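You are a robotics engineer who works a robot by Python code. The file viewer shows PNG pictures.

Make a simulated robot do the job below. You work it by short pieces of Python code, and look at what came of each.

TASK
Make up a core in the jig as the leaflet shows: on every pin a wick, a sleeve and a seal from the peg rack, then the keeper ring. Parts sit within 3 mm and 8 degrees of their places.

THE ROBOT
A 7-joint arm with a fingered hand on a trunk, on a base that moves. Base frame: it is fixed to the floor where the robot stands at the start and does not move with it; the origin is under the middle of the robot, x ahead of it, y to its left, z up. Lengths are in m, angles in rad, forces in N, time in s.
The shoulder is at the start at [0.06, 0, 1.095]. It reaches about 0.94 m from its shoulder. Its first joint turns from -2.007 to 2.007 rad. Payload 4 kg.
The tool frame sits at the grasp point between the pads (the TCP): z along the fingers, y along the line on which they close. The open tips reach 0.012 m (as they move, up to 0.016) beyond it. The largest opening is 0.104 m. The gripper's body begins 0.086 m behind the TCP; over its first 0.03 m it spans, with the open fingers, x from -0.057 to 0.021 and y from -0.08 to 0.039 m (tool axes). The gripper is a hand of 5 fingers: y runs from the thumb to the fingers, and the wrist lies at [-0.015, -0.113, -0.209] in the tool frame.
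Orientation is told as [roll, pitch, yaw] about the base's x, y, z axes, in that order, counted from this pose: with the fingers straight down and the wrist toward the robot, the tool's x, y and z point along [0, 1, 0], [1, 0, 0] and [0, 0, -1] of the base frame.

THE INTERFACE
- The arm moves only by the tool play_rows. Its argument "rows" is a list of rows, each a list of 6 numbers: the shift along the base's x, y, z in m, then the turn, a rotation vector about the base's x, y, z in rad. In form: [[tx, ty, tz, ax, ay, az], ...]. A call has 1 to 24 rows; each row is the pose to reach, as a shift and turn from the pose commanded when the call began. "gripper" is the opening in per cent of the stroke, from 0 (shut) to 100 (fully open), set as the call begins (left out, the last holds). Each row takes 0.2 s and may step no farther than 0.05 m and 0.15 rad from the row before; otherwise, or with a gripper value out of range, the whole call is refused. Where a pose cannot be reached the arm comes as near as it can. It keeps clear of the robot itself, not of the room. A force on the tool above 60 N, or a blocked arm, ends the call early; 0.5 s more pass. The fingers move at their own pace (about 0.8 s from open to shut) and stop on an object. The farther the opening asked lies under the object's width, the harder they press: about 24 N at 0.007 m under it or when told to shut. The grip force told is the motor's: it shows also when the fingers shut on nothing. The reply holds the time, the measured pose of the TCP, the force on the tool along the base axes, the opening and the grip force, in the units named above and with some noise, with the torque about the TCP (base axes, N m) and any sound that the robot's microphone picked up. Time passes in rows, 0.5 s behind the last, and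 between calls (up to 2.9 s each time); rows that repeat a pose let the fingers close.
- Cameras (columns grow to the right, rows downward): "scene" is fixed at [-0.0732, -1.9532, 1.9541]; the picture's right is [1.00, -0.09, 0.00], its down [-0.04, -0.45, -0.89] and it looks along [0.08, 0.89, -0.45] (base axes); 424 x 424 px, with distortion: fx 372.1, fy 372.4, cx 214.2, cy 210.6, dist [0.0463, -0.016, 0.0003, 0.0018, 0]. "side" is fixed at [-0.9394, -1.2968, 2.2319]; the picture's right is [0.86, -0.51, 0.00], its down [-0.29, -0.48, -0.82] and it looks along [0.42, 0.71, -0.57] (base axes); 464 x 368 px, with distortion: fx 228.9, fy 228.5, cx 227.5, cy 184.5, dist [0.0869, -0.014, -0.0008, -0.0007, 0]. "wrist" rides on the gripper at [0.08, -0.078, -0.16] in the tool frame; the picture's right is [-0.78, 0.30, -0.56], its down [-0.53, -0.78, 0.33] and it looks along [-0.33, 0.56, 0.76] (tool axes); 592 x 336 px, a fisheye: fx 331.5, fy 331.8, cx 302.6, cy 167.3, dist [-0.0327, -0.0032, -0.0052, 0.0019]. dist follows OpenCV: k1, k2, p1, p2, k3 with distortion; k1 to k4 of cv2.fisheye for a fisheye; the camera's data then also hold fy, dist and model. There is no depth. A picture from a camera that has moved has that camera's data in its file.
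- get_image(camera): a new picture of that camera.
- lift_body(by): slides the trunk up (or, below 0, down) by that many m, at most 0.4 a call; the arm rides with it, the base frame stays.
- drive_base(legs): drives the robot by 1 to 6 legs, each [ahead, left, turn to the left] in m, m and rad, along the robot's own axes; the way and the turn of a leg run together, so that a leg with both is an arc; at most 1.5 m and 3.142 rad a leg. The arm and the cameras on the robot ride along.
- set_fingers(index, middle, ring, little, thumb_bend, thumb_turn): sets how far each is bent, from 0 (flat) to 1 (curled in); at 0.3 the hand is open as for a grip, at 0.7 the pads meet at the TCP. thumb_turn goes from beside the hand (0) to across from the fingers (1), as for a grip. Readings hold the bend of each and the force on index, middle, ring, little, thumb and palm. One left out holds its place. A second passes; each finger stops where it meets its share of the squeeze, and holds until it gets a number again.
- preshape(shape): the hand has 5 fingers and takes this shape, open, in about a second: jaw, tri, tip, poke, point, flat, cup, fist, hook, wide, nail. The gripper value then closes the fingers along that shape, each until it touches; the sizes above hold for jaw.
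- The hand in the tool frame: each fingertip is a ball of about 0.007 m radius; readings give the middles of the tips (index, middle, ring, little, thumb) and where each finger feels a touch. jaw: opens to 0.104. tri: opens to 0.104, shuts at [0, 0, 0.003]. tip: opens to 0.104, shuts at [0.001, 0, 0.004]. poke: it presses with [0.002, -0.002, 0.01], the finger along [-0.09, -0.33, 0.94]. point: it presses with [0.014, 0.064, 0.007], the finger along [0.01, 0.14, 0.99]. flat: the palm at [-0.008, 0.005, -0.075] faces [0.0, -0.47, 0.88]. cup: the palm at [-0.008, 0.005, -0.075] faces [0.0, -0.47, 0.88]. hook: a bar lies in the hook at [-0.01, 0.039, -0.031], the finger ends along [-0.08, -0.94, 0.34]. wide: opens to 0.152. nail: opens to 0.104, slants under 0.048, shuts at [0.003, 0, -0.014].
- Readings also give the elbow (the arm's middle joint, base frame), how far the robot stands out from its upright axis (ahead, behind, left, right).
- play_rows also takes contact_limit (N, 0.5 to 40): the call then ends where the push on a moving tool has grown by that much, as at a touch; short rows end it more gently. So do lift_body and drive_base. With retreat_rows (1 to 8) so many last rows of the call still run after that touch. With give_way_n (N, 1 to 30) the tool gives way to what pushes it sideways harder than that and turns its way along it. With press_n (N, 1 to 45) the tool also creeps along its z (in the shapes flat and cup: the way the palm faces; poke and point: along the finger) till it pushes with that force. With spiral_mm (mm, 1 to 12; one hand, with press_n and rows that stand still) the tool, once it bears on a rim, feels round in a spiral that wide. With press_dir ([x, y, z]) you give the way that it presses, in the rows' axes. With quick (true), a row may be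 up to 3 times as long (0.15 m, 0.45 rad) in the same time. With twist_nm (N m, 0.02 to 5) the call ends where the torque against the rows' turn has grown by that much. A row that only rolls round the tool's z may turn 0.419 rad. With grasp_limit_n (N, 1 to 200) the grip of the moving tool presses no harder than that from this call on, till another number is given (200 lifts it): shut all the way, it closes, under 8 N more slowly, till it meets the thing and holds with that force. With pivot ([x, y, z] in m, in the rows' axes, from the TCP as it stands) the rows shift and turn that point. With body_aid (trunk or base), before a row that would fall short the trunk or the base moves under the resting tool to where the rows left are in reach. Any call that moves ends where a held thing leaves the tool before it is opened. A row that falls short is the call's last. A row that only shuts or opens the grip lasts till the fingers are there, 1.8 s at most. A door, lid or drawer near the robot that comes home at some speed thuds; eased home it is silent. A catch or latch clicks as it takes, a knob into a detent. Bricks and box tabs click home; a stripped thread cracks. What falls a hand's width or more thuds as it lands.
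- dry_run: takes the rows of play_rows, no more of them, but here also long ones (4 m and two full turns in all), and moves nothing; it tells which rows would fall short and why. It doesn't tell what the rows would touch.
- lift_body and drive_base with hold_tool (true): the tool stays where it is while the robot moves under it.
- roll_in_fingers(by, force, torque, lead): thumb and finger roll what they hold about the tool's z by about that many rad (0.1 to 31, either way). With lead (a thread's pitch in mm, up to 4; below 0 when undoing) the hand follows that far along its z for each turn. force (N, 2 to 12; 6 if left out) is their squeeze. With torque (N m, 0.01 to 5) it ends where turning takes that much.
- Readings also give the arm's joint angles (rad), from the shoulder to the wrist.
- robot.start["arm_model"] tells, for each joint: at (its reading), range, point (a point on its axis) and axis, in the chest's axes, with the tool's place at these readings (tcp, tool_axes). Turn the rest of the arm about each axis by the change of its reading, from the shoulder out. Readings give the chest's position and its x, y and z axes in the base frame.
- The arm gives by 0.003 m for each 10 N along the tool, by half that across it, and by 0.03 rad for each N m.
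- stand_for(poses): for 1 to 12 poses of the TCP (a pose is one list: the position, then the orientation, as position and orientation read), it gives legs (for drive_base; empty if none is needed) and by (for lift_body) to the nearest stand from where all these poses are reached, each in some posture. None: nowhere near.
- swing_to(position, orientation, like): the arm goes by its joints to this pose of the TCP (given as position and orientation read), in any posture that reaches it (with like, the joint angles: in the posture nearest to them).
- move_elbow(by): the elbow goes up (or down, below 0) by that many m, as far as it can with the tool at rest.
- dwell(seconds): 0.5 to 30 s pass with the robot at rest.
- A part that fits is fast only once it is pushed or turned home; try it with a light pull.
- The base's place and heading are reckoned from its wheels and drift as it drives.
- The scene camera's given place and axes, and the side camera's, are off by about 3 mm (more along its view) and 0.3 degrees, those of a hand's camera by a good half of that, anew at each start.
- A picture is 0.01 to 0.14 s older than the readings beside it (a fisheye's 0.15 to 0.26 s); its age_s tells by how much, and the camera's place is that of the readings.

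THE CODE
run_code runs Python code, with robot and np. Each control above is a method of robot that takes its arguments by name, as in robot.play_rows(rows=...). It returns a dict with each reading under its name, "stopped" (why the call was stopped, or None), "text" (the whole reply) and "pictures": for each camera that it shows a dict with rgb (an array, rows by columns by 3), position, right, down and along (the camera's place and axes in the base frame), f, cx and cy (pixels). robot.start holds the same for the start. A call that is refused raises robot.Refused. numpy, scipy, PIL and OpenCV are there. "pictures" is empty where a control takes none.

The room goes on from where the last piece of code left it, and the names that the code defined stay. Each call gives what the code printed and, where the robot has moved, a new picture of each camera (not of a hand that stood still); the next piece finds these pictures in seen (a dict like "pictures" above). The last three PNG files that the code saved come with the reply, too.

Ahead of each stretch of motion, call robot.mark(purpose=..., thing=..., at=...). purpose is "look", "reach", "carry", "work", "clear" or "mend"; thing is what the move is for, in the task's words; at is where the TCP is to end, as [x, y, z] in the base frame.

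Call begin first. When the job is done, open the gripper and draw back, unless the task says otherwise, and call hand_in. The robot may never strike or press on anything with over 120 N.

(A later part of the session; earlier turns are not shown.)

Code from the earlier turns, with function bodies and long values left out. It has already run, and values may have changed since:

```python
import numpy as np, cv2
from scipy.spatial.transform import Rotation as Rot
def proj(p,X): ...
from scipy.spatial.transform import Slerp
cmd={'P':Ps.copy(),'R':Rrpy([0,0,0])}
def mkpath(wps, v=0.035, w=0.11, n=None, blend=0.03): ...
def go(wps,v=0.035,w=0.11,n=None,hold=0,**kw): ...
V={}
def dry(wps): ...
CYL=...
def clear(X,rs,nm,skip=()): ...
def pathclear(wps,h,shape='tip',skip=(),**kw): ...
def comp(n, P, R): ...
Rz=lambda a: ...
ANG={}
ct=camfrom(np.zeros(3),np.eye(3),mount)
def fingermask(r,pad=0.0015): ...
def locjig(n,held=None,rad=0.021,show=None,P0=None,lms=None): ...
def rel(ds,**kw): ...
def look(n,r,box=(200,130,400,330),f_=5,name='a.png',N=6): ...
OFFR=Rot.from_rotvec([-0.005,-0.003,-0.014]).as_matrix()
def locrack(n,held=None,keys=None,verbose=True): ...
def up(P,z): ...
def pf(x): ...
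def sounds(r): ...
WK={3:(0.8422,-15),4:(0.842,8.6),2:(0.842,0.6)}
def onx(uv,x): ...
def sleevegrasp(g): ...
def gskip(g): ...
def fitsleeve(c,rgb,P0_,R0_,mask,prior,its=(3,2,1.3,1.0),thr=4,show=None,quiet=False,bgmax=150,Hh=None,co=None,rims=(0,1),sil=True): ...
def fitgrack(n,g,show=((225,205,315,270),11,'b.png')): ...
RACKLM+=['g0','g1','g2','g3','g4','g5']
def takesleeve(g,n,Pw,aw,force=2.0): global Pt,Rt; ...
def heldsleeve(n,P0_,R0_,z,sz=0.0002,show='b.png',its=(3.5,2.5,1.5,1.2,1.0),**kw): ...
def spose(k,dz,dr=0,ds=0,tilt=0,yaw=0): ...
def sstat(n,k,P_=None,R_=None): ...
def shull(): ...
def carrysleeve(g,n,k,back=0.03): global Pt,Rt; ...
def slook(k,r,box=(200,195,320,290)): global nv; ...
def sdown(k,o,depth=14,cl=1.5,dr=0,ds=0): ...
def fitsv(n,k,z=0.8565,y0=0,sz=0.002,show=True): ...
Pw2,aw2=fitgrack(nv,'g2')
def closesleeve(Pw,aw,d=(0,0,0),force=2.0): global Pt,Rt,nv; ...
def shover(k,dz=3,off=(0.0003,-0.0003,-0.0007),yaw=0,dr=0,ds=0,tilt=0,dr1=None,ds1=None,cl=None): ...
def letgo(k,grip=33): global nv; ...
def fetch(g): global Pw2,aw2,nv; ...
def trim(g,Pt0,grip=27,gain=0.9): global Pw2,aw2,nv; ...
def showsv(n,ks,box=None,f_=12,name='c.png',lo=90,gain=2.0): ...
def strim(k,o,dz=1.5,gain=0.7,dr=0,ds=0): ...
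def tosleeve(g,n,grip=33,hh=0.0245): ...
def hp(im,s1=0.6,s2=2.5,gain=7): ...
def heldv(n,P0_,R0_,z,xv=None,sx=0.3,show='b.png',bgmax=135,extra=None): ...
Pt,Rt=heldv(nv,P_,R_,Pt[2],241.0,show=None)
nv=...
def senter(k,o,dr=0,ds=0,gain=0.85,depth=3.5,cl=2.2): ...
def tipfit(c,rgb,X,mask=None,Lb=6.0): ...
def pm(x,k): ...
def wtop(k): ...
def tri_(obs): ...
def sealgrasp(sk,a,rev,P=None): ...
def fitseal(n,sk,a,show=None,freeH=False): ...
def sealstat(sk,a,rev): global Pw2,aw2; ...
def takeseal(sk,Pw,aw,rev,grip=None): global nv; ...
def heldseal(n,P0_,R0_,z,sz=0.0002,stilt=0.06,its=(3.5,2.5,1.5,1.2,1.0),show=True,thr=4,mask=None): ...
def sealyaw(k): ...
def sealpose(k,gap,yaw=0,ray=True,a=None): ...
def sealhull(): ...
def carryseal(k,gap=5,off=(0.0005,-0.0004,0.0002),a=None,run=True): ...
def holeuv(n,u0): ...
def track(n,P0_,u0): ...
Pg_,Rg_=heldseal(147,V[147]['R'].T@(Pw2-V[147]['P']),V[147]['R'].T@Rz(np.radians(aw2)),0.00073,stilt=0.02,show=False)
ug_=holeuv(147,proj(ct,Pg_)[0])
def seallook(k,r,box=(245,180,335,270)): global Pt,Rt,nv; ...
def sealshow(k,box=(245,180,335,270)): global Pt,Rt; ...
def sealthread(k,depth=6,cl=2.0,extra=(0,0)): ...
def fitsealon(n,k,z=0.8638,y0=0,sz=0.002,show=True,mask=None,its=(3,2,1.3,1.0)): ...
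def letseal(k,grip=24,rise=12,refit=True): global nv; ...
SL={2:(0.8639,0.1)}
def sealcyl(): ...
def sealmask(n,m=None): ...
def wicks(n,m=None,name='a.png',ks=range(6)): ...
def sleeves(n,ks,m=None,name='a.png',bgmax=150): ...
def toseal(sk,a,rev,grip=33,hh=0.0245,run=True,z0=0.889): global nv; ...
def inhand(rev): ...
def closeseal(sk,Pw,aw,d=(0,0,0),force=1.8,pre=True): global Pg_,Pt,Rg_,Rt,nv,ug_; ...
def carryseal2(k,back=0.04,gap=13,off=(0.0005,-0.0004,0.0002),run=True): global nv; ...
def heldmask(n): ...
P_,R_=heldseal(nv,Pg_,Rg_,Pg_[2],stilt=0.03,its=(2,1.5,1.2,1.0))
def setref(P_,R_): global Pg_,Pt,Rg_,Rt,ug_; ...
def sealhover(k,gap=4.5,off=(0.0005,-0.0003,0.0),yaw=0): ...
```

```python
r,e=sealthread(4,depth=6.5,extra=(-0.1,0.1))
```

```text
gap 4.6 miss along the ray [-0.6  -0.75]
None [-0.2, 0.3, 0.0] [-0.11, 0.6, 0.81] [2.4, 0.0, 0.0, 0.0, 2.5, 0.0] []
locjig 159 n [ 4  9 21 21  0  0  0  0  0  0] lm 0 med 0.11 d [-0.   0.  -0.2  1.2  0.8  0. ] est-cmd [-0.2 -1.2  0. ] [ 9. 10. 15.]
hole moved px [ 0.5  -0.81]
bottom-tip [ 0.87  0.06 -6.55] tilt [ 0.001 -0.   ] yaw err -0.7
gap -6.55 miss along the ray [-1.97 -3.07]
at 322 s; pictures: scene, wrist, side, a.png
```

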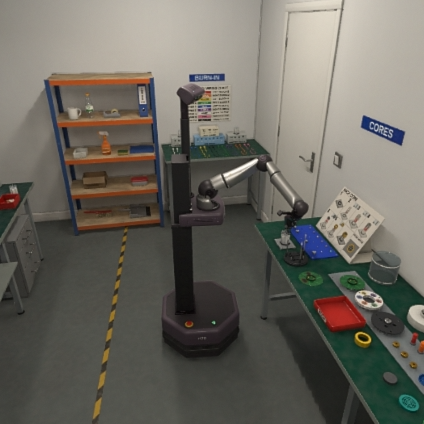

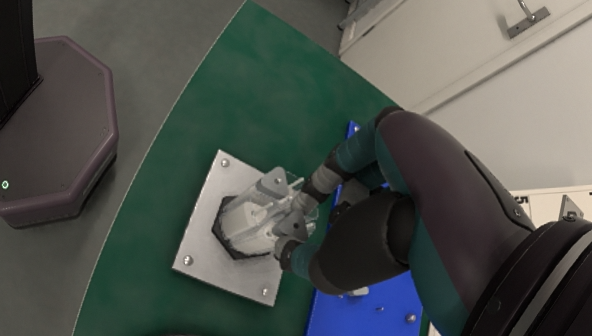

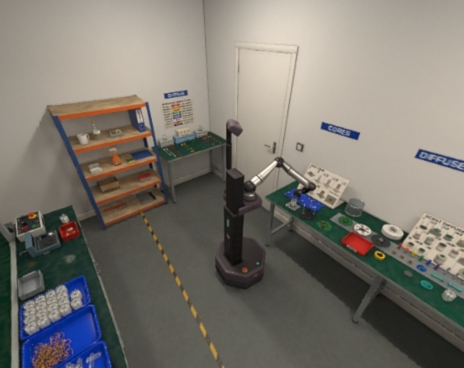

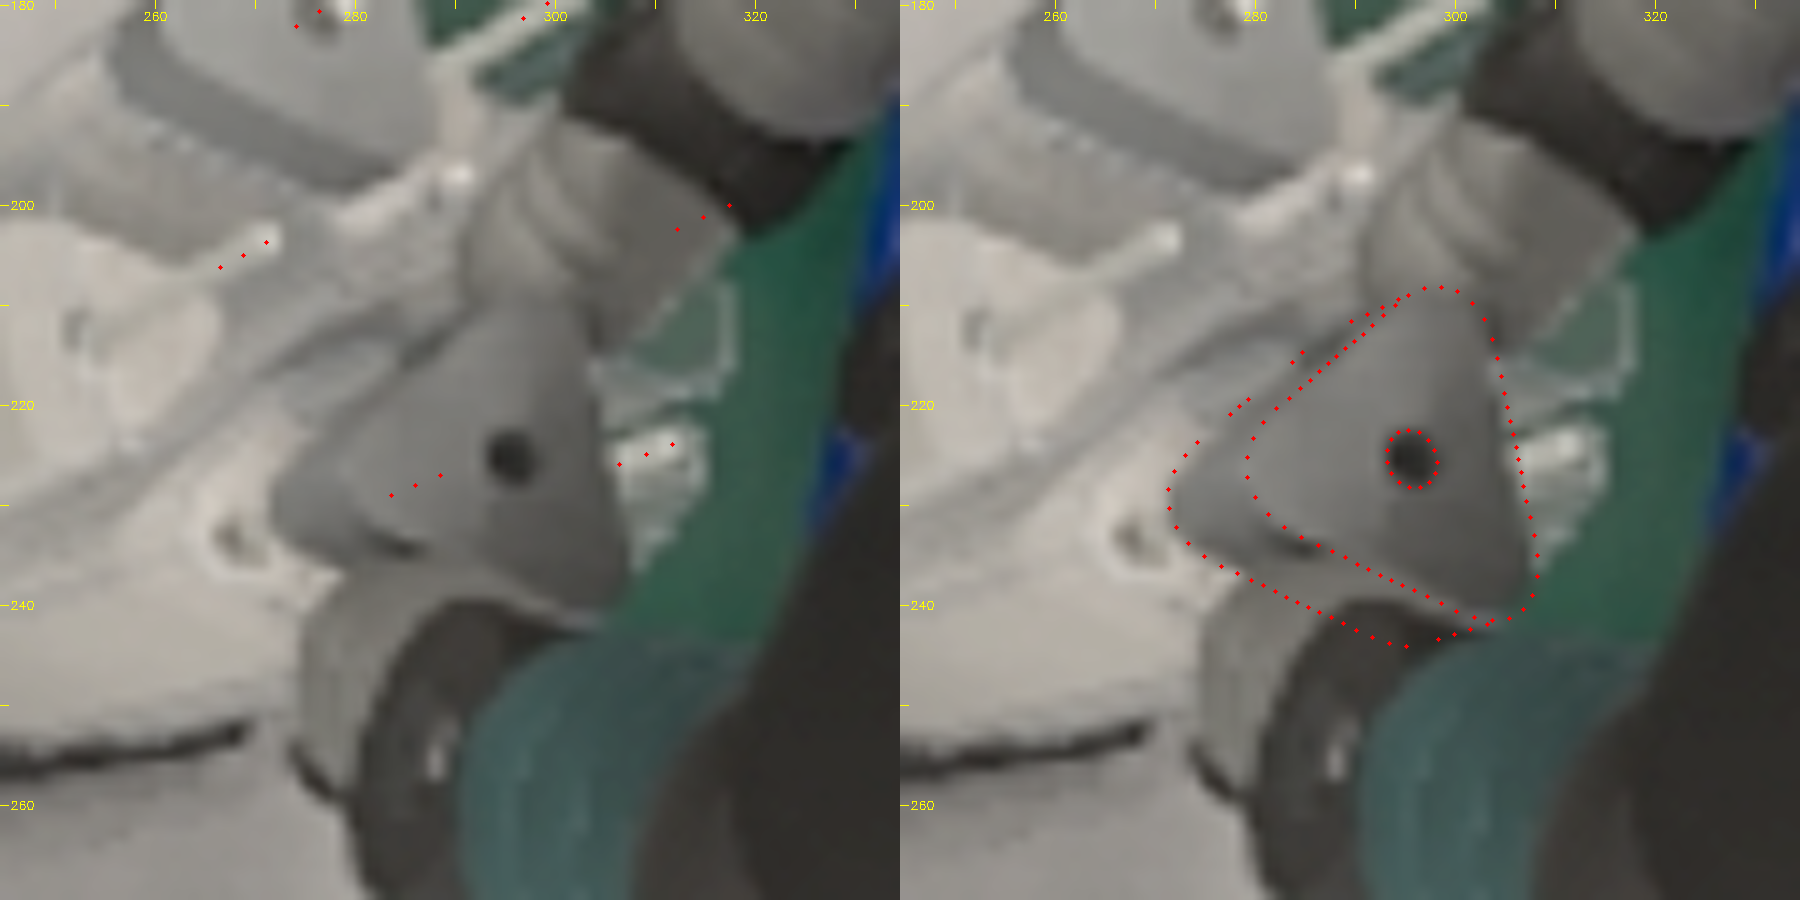

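```python
def letseal(k,grip=24,rise=12):
    global nv
    robot.mark(purpose='clear',thing='seal',at=[float(x) for x in cmd['P']+[0,0,rise*1e-3]])
    r=rel([(0,0,0),(0,0,0),(0,0,0.5)]+[(0,0,z) for z in(rise*0.4,rise*0.8,rise,rise)],gripper=grip,quiet=True); print(r['stopped'],r['opening'],r['finger forces'],sounds(r))
    nv+=1; look(nv,r,box=(220,165,340,275),f_=9,N=10); locjig(nv,rad=0.029); return r
r=letseal(4); fitsealon(nv,4); fitsealon(nv,2,show=False)
```

```text
None 0.0227 [0.0, 0.0, 0.0, 0.0, 0.0, 0.1] []
locjig 160 n [ 4  9 21 21  0  0  0  0  0  0] lm 1 med 0.13 d [-0.7 -0.5 -1.6  0.7  0.4 -1.3] est-cmd [-0.3 -1.4 -0.5] [ 8.  7. 15.]
n [18 31 24  4  0] med px 0.15 bias [-0.09  0.  ] H 7.8 sd [ 0.29  0.35  0.79  4.18  4.64 10.62]
seal 4 z 0.8634 off rad,tan [-0.4   0.25] yaw -0.7
n [27 28 21  8  0] med px 0.13 bias [-0.01  0.  ] H 7.8 sd [0.17 0.32 0.56 4.89 4.09 9.81]
seal 2 z 0.8646 off rad,tan [-0.05 -0.15] yaw 0.7
at 324 s; pictures: scene, wrist, side, a.png, b.png
```

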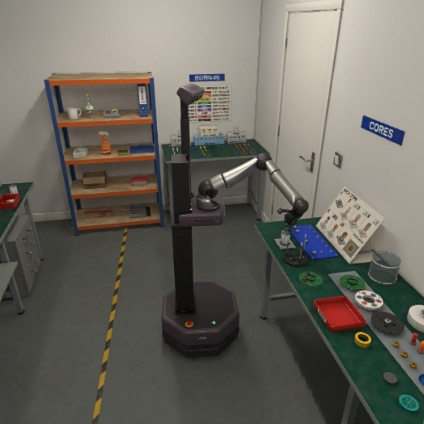

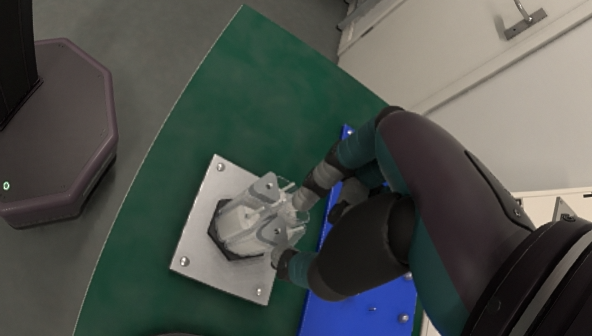

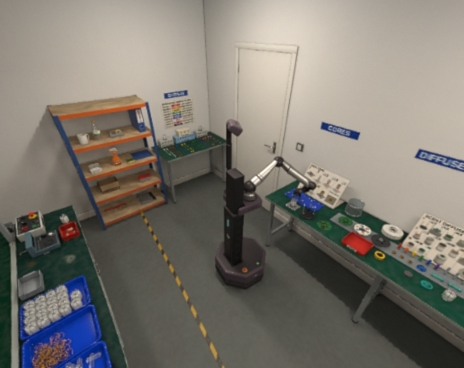

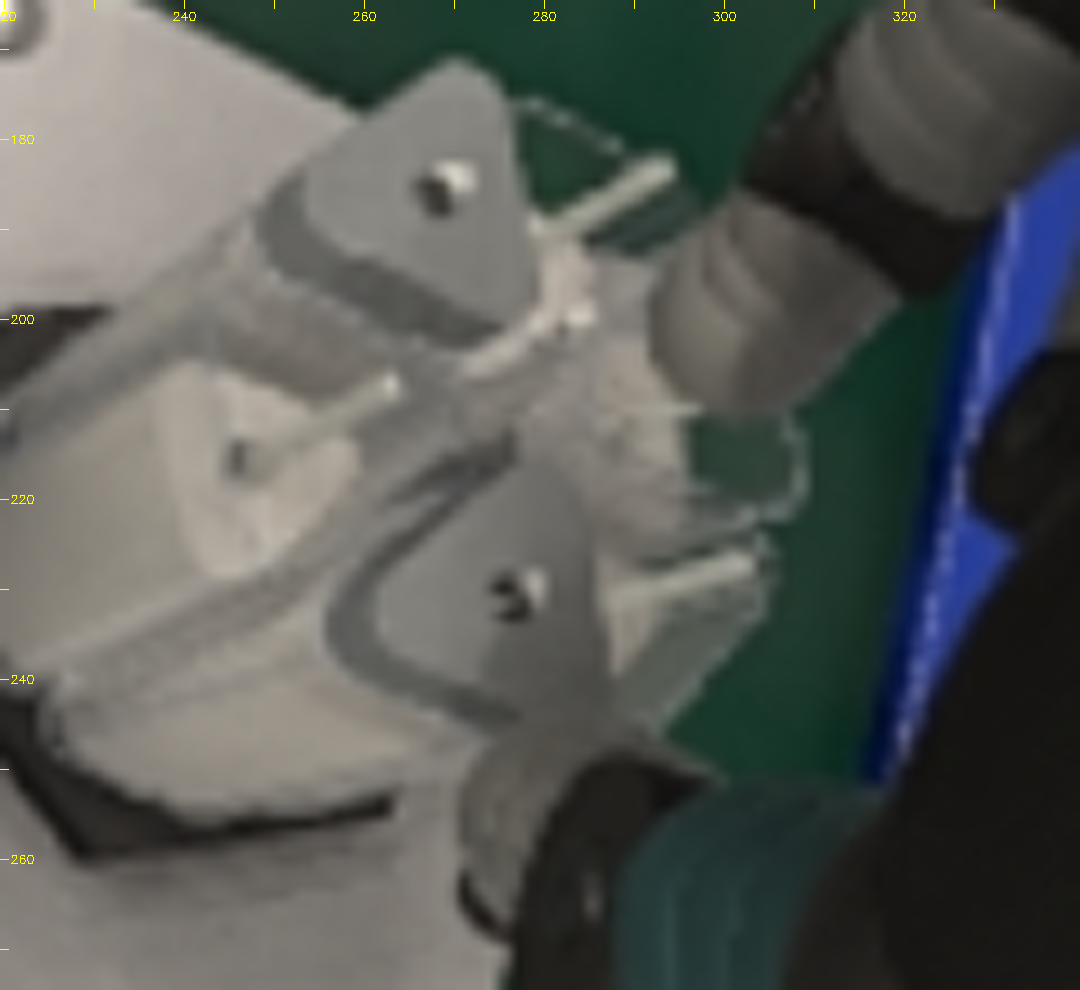

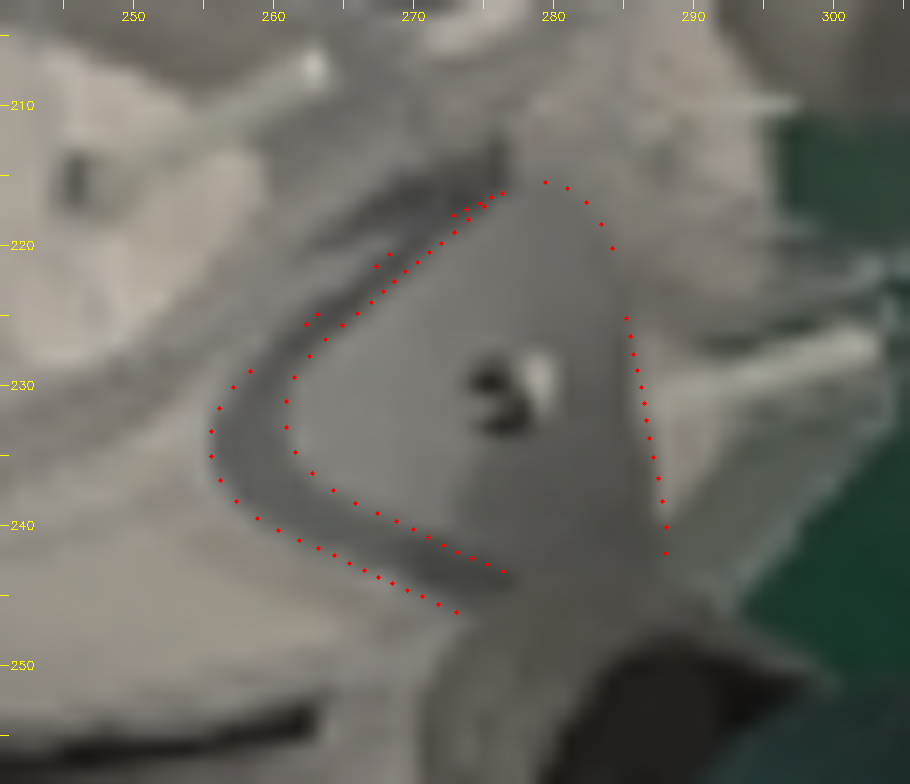

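```python
SL[4]=(0.8637,-0.7); sealcyl()
r=toseal('s0',ANG['s0']+240,True,grip=30,hh=0.023)
Pw,aw=fitseal(nv,'s0',ANG['s0']+240)
```

```text
(6.8, 's1', 't1', 44, 45) (9.9, 'pin1', 'f1', 1, 32) [(6.8, 's1', 't1'), (8.8, 'u0', 't1'), (12.1, 'table', 'f1')]
every row is in reach
None tip 0.0284 [] [-0.288, 1.293, -0.848, 1.127, -1.749, -1.58, 0.695] [0.3847, 0.0959, 1.1896]
loc 161 [-0.1  0.9 -0.1  1.9  1.6 -0.4] {'s0': [0.2, 0.0], 's1': [-0.3, 0.1], 'rFL': [0.1, 0.0], 'g0': [-0.1, -0.2]} sd [0.16 0.18 0.37 2.98 2.33 1.67]
bad [] est-cmd [-0.1 -0.3  0.9] [ 5. 10. 11.]
n [37 23 19  8 14] med px 0.11 bias [ 0.01 -0.48] H 9.5 sd [0.05 0.07 0.1  2.01 2.03 8.63]
s0 d [-0.02 -0.05  0.  ] ang 280.3 was 281.0
at 328 s; pictures: scene, wrist, side, a.png, b.png
```

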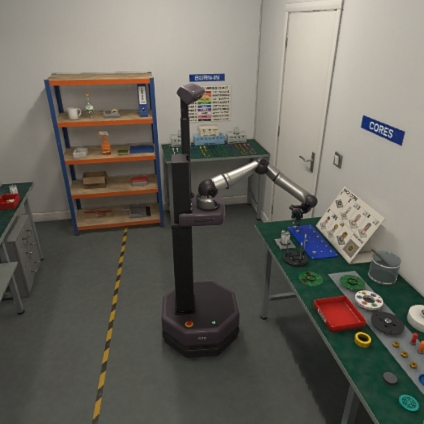

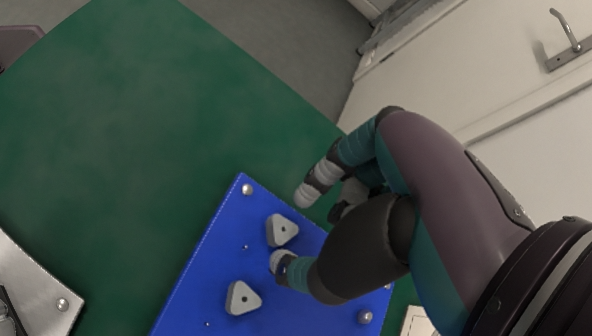

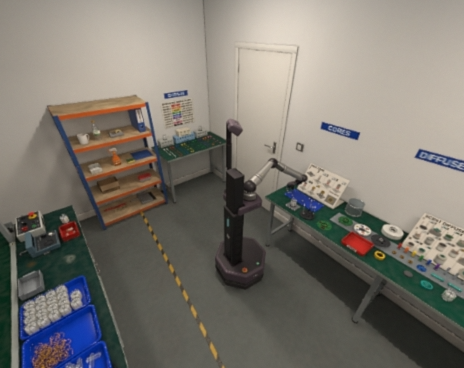

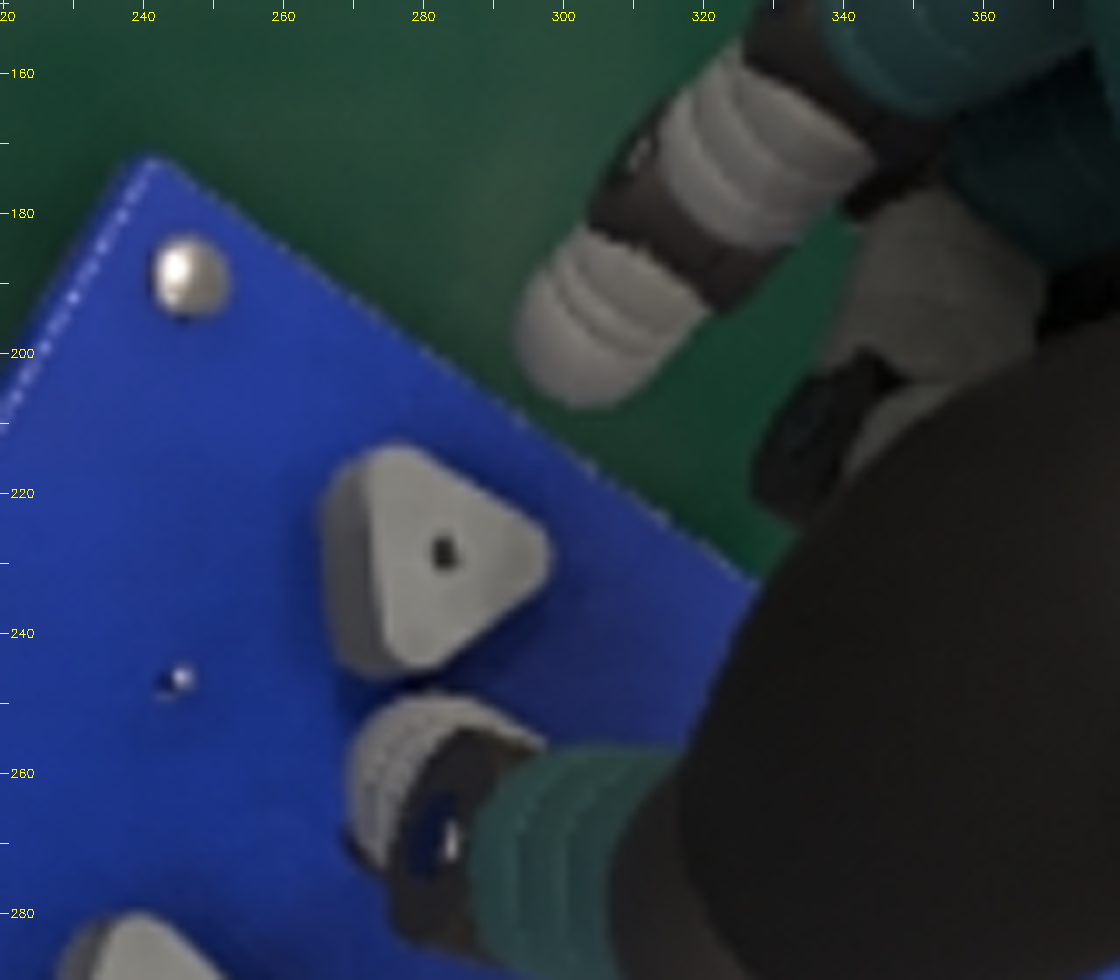

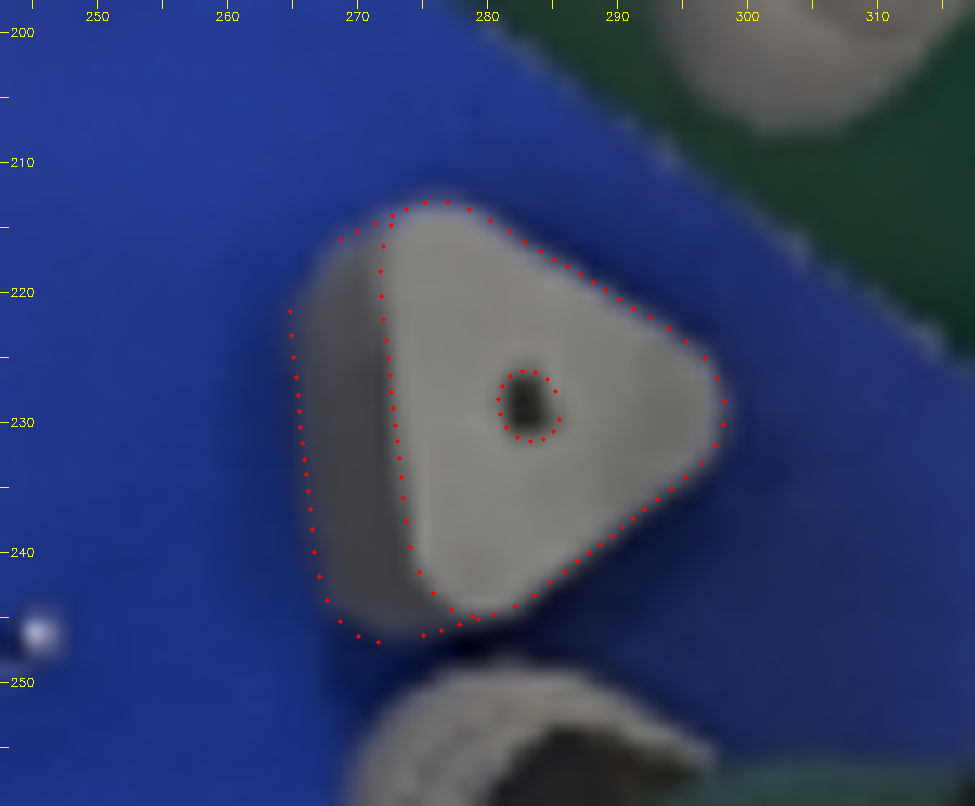

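```python
def grabseal(sk,Pw,aw,rev):
    Pt0=takeseal(sk,Pw,aw,rev); tg=inhand(rev)[0]-[0,0,0.0002]; d=(Pt0-tg)*1e3
    if abs(d[0])>2 or abs(d[1])>3 or abs(d[2])>2.2: print('CHECK',d); return None
    d=d*[0.9*(abs(d[0])>0.6),0.7*(abs(d[1])>1.0),0.8*(abs(d[2])>0.6)]; print('trim',np.round(d,2))
    return closeseal(sk,Pw2,aw2,d=V[nv]['R']@d)
r=grabseal('s0',Pw,aw,True)
```

```text
None
loc 162 [ 0.2  0.  -0.8  2.   1.1 -1.1] {'s0': [0.1, -0.1], 's1': [-0.1, 0.1], 'rFL': [0.1, 0.1], 'rBL': [0.4, 0.2], 'g0': [-0.6, -0.4]} sd [0.15 0.17 0.34 2.78 2.17 1.39]
bad [] est-cmd [-0.4 -0.2  0.1] [ 5. 18. 19.]
n [37 23 19  8 13] med px 0.14 bias [ 0.09 -0.4 ] H 9.5 sd [0.06 0.07 0.1  2.1  2.01 8.01]
s0 d [ 0.  -0.1  0. ] ang 280.2 was 280.3
in tool [-0.3   0.98  1.15] yaw 179.4 [-0.0002, 0.0236, 0.0034] [0.0, -0.0238, 0.0033] [0.1, 0.0, 0.0, 0.0, 0.3, 0.0]
trim [-0.  0.  0.]
None 0.0166 [2.4, 0.1, 0.1, 0.1, 2.6, 0.1] [-0.0002, 0.0144, 0.0034] [-0.0002, -0.0157, 0.0027] [-0.04, 0.62, 1.63] []
loc 163 [ 0.3  0.3 -1.1  2.3  1.3 -0.2] {'s1': [-0.1, 0.1], 'rFL': [0.2, 0.0], 'rBL': [0.3, 0.0], 'g0': [-0.4, -0.2]} sd [0.17 0.17 0.35 2.85 2.12 1.31]
bad [] est-cmd [-0.5 -0.1 -0.2] [ 6. 18. 20.]
before [-0.32  0.78  0.87] upright tilt [0.4 0.1]
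n [37 18 15  4 15] med px 0.13 bias [ 0.05 -0.38] H 9.5 sd [ 0.1   0.11  0.2  16.39 11.16 10.92]
held top [-0.05  1.92  0.84] bottom [-0.08  1.44 13.13] tilt [0.1 2.2] yaw 178.7
hole-fit [0.18 0.12]
at 331 s; pictures: scene, wrist, side, b.png
```

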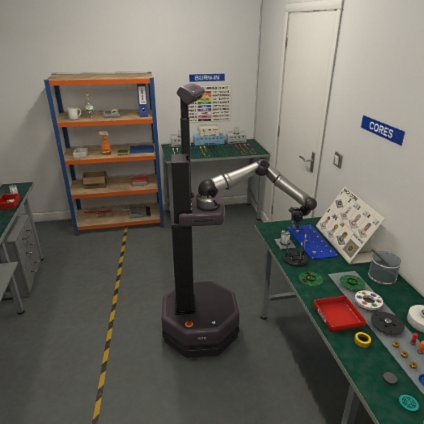

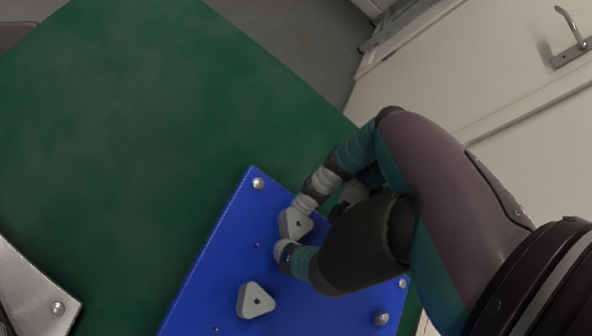

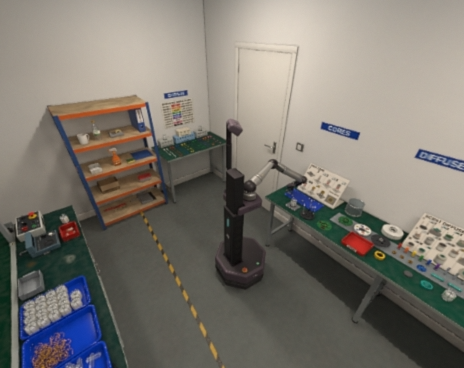

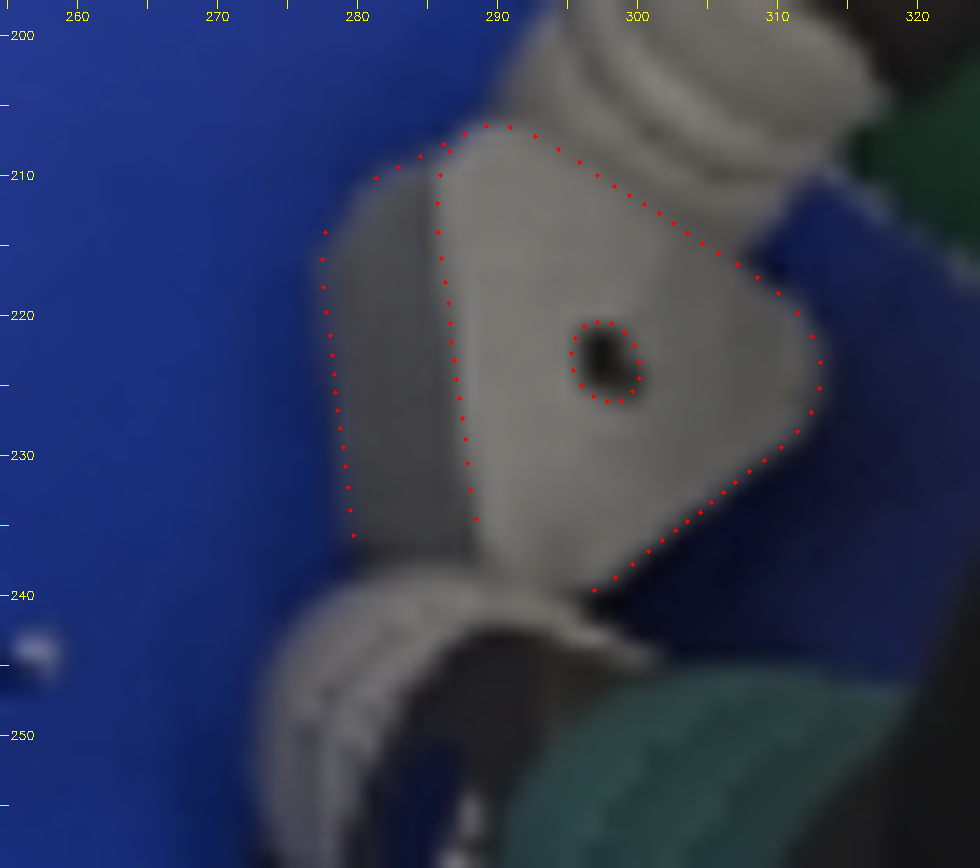

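```python
def bringseal(k,yaw=0,back=0.035):
    r=carryseal2(k,back=back)
    if r is None: return None
    P_,R_=heldseal(nv,Pg_,Rg_,Pg_[2],stilt=0.03,its=(2,1.5,1.2,1.0)); du=holeuv(nv,ug_)-ug_; dR=np.degrees(Rot.from_matrix(R_@Rg_.T).magnitude()); print('hole moved',np.round(du,2),'turned',round(dR,1))
    if np.linalg.norm(du)>2.5 or dR>5 or min(r['finger forces'][0],r['finger forces'][4])<0.7: print('CHECK'); return None
    setref(P_,R_); return sealhover(k,yaw=yaw)
out=bringseal(0)
```

```text
(9.2, 'u0', 't1', 0, 38) (21.2, 'u0', 'seal')
every row is in reach
None 0.0169 [1.8, 0.0, 0.0, 0.0, 1.7, 0.0] []
locjig 164 n [ 7 21  9  0  0  0  0  0  0  0] lm 5 med 0.09 d [ 0.3  1.6 -0.7 -0.5 -0.9  8.9] est-cmd [1.6 1.4 0.5] [ 8.  1. 28.]
n [36 19 16  4 15] med px 0.1 bias [ 0.06 -0.22] H 9.5 sd [ 0.11  0.11  0.2  17.54 12.56 11.63]
held top [-0.18  2.37  0.81] bottom [-0.24  1.73 13.1 ] tilt [0.3 3. ] yaw 178.4
hole moved [ 0.22 -0.77] turned 0.8
(10.5, 'pin0', 'f1', 8, 9)
None [1.8, 0.0, 0.1, 0.0, 1.9, 0.0] []
locjig 165 n [ 4 21 18 12  0  0  0  0  0  0] lm 6 med 0.09 d [-0.5 -1.1  0.2  0.7 -0.1 -1.1] est-cmd [-0.9 -0.9  1.2] [12. -1. 19.]
hole moved px [0.03 0.34]
bottom-tip [-3.6  -1.17  5.71] tilt [-0.002 -0.004] yaw err -0.5
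gap 5.71 miss along the ray [ 0.43 -1.43]
at 335 s; pictures: scene, wrist, side, b.png, a.png
```

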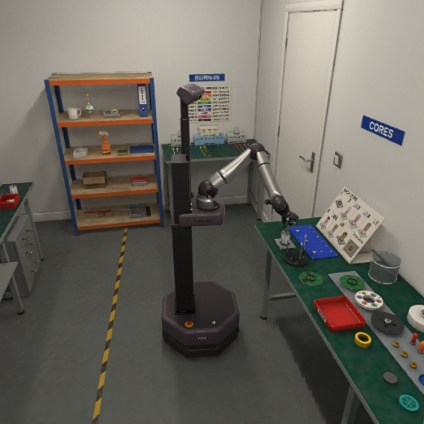

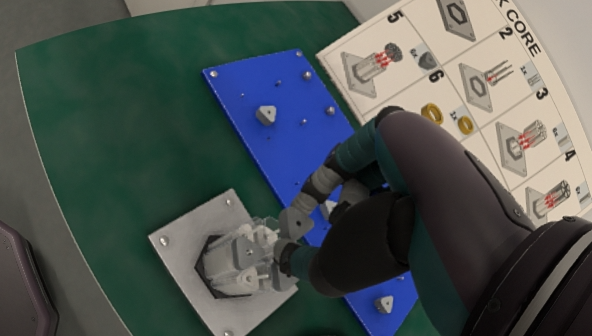

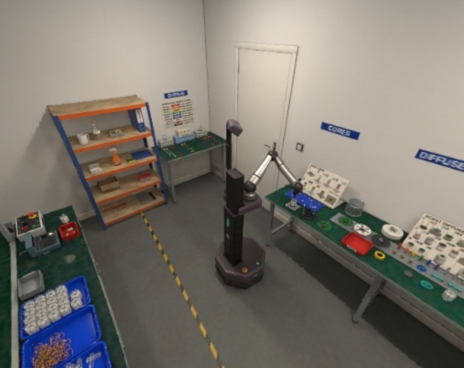

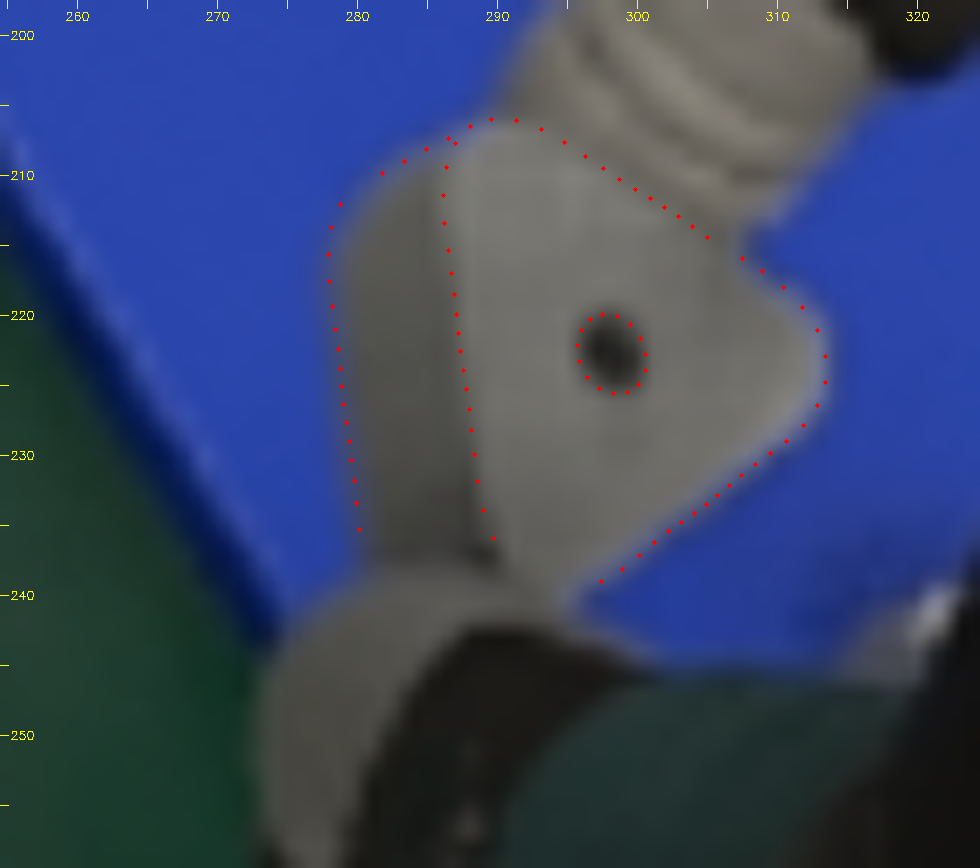

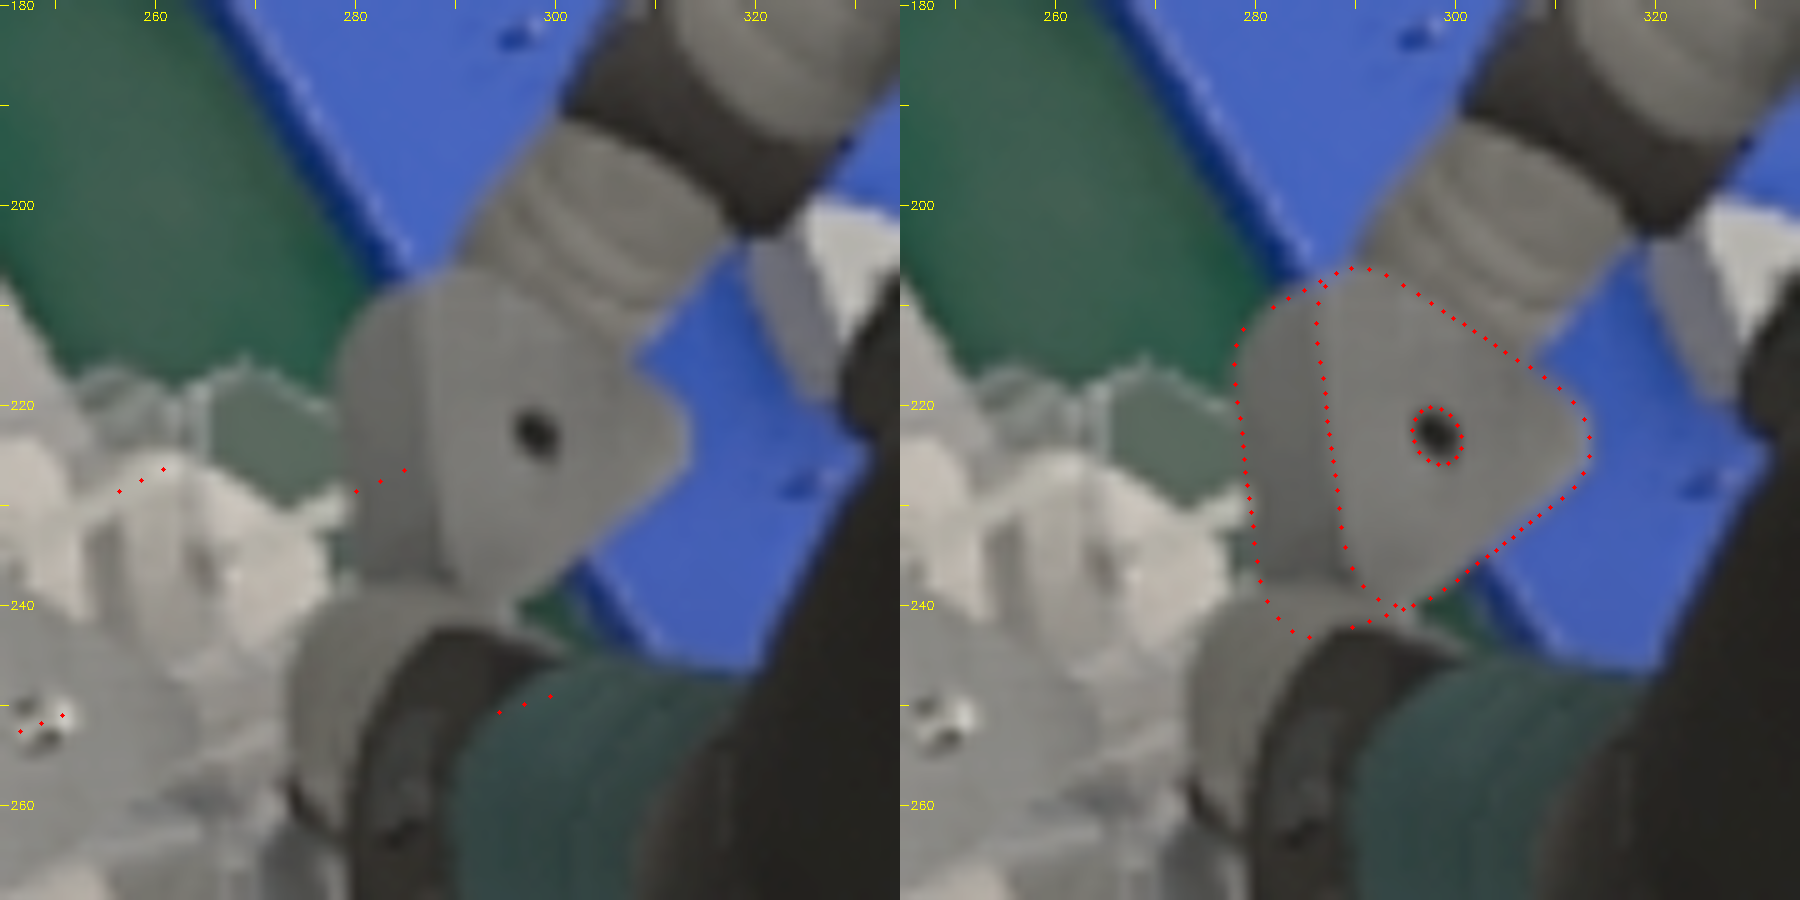

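```python
r,e=sealthread(0,depth=5.0,extra=(-0.2,-0.2))
```

```text
gap 5.71 miss along the ray [ 0.43 -1.43]
None [-0.7, -0.1, 1.0] [-0.09, -0.04, -0.01] [1.6, 0.1, 0.1, 0.1, 1.9, 0.0] []
locjig 166 n [ 4 21 17 10  0  0  0  0  0  0] lm 6 med 0.11 d [-0.2 -1.2 -0.2 -0.2  0.1 -0.1] est-cmd [-0.8 -0.4  1.1] [12. -1. 19.]
hole moved px [-0.08  0.22]
bottom-tip [-0.13  0.36 -5.13] tilt [-0.002 -0.003] yaw err -0.5
gap -5.13 miss along the ray [-3.75  0.6 ]
at 339 s; pictures: scene, wrist, side, a.png
```

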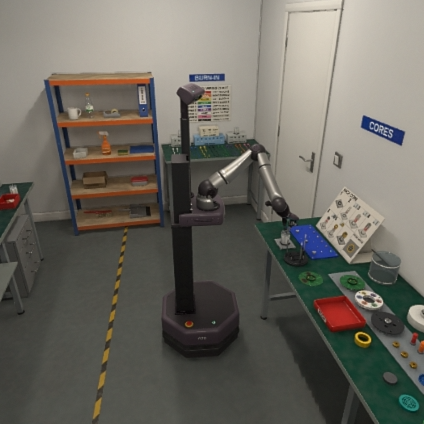

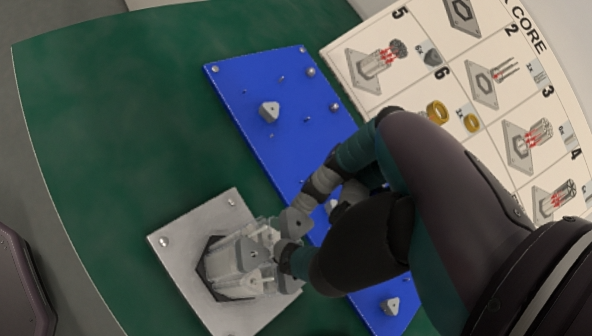

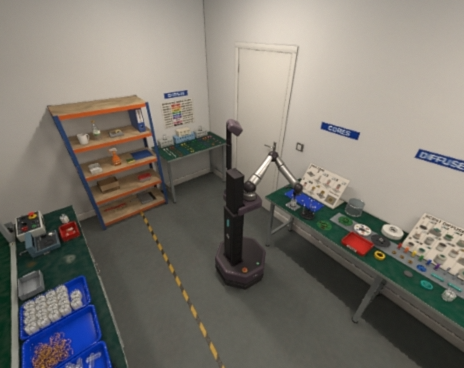

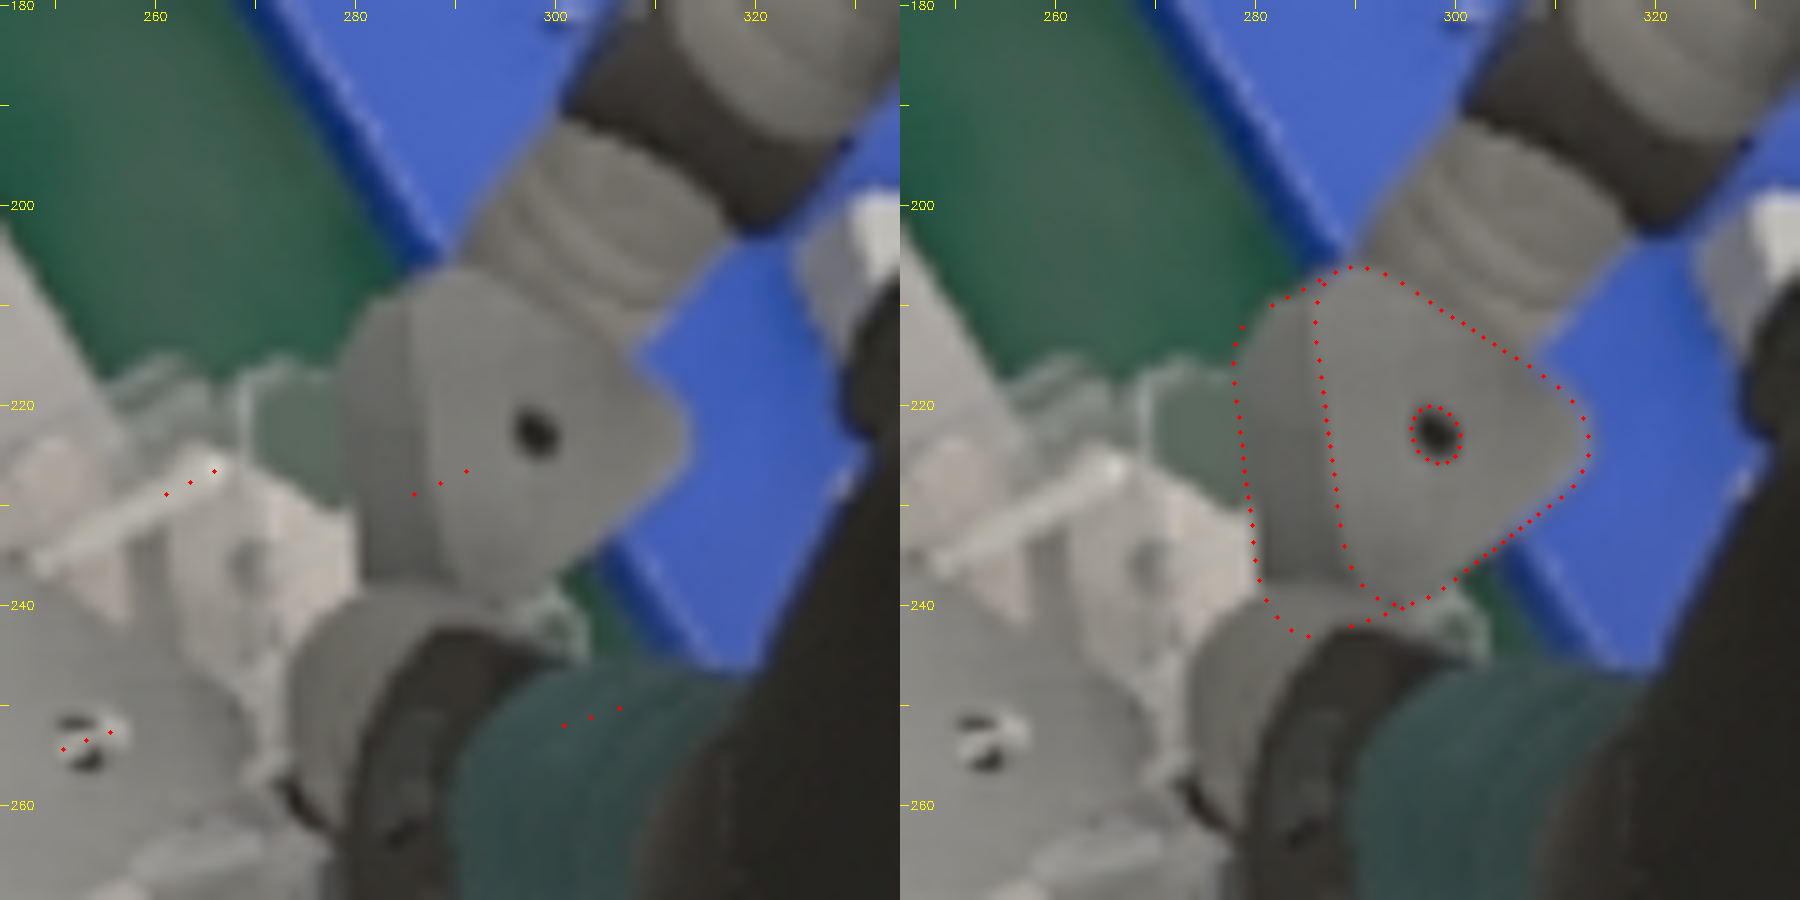

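```python
r=letseal(0); z_,y_=fitsealon(nv,0); fitsealon(nv,2,show=False)
```

```text
None 0.0257 [0.0, 0.0, 0.0, 0.0, 0.0, 0.0] []
locjig 167 n [ 5 21 17 11  0  0  0  0  0  0] lm 6 med 0.11 d [-0.9 -0.7 -0.9  0.8 -0.2 -0.1] est-cmd [-1.2 -0.8  0.9] [12. -0. 18.]
n [28 20 20  4  0] med px 0.15 bias [-0.18  0.  ] H 7.8 sd [ 0.4   0.06  0.63  3.97  4.16 10.84]
seal 0 z 0.8638 off rad,tan [0.25 0.09] yaw 1.6
n [22 21 21  8  0] med px 0.14 bias [-0.11  0.  ] H 7.8 sd [ 0.37  0.1   0.81  4.    4.35 11.5 ]
seal 2 z 0.8648 off rad,tan [-0.09 -0.13] yaw 1.3
at 341 s; pictures: scene, wrist, side, a.png, b.png
```

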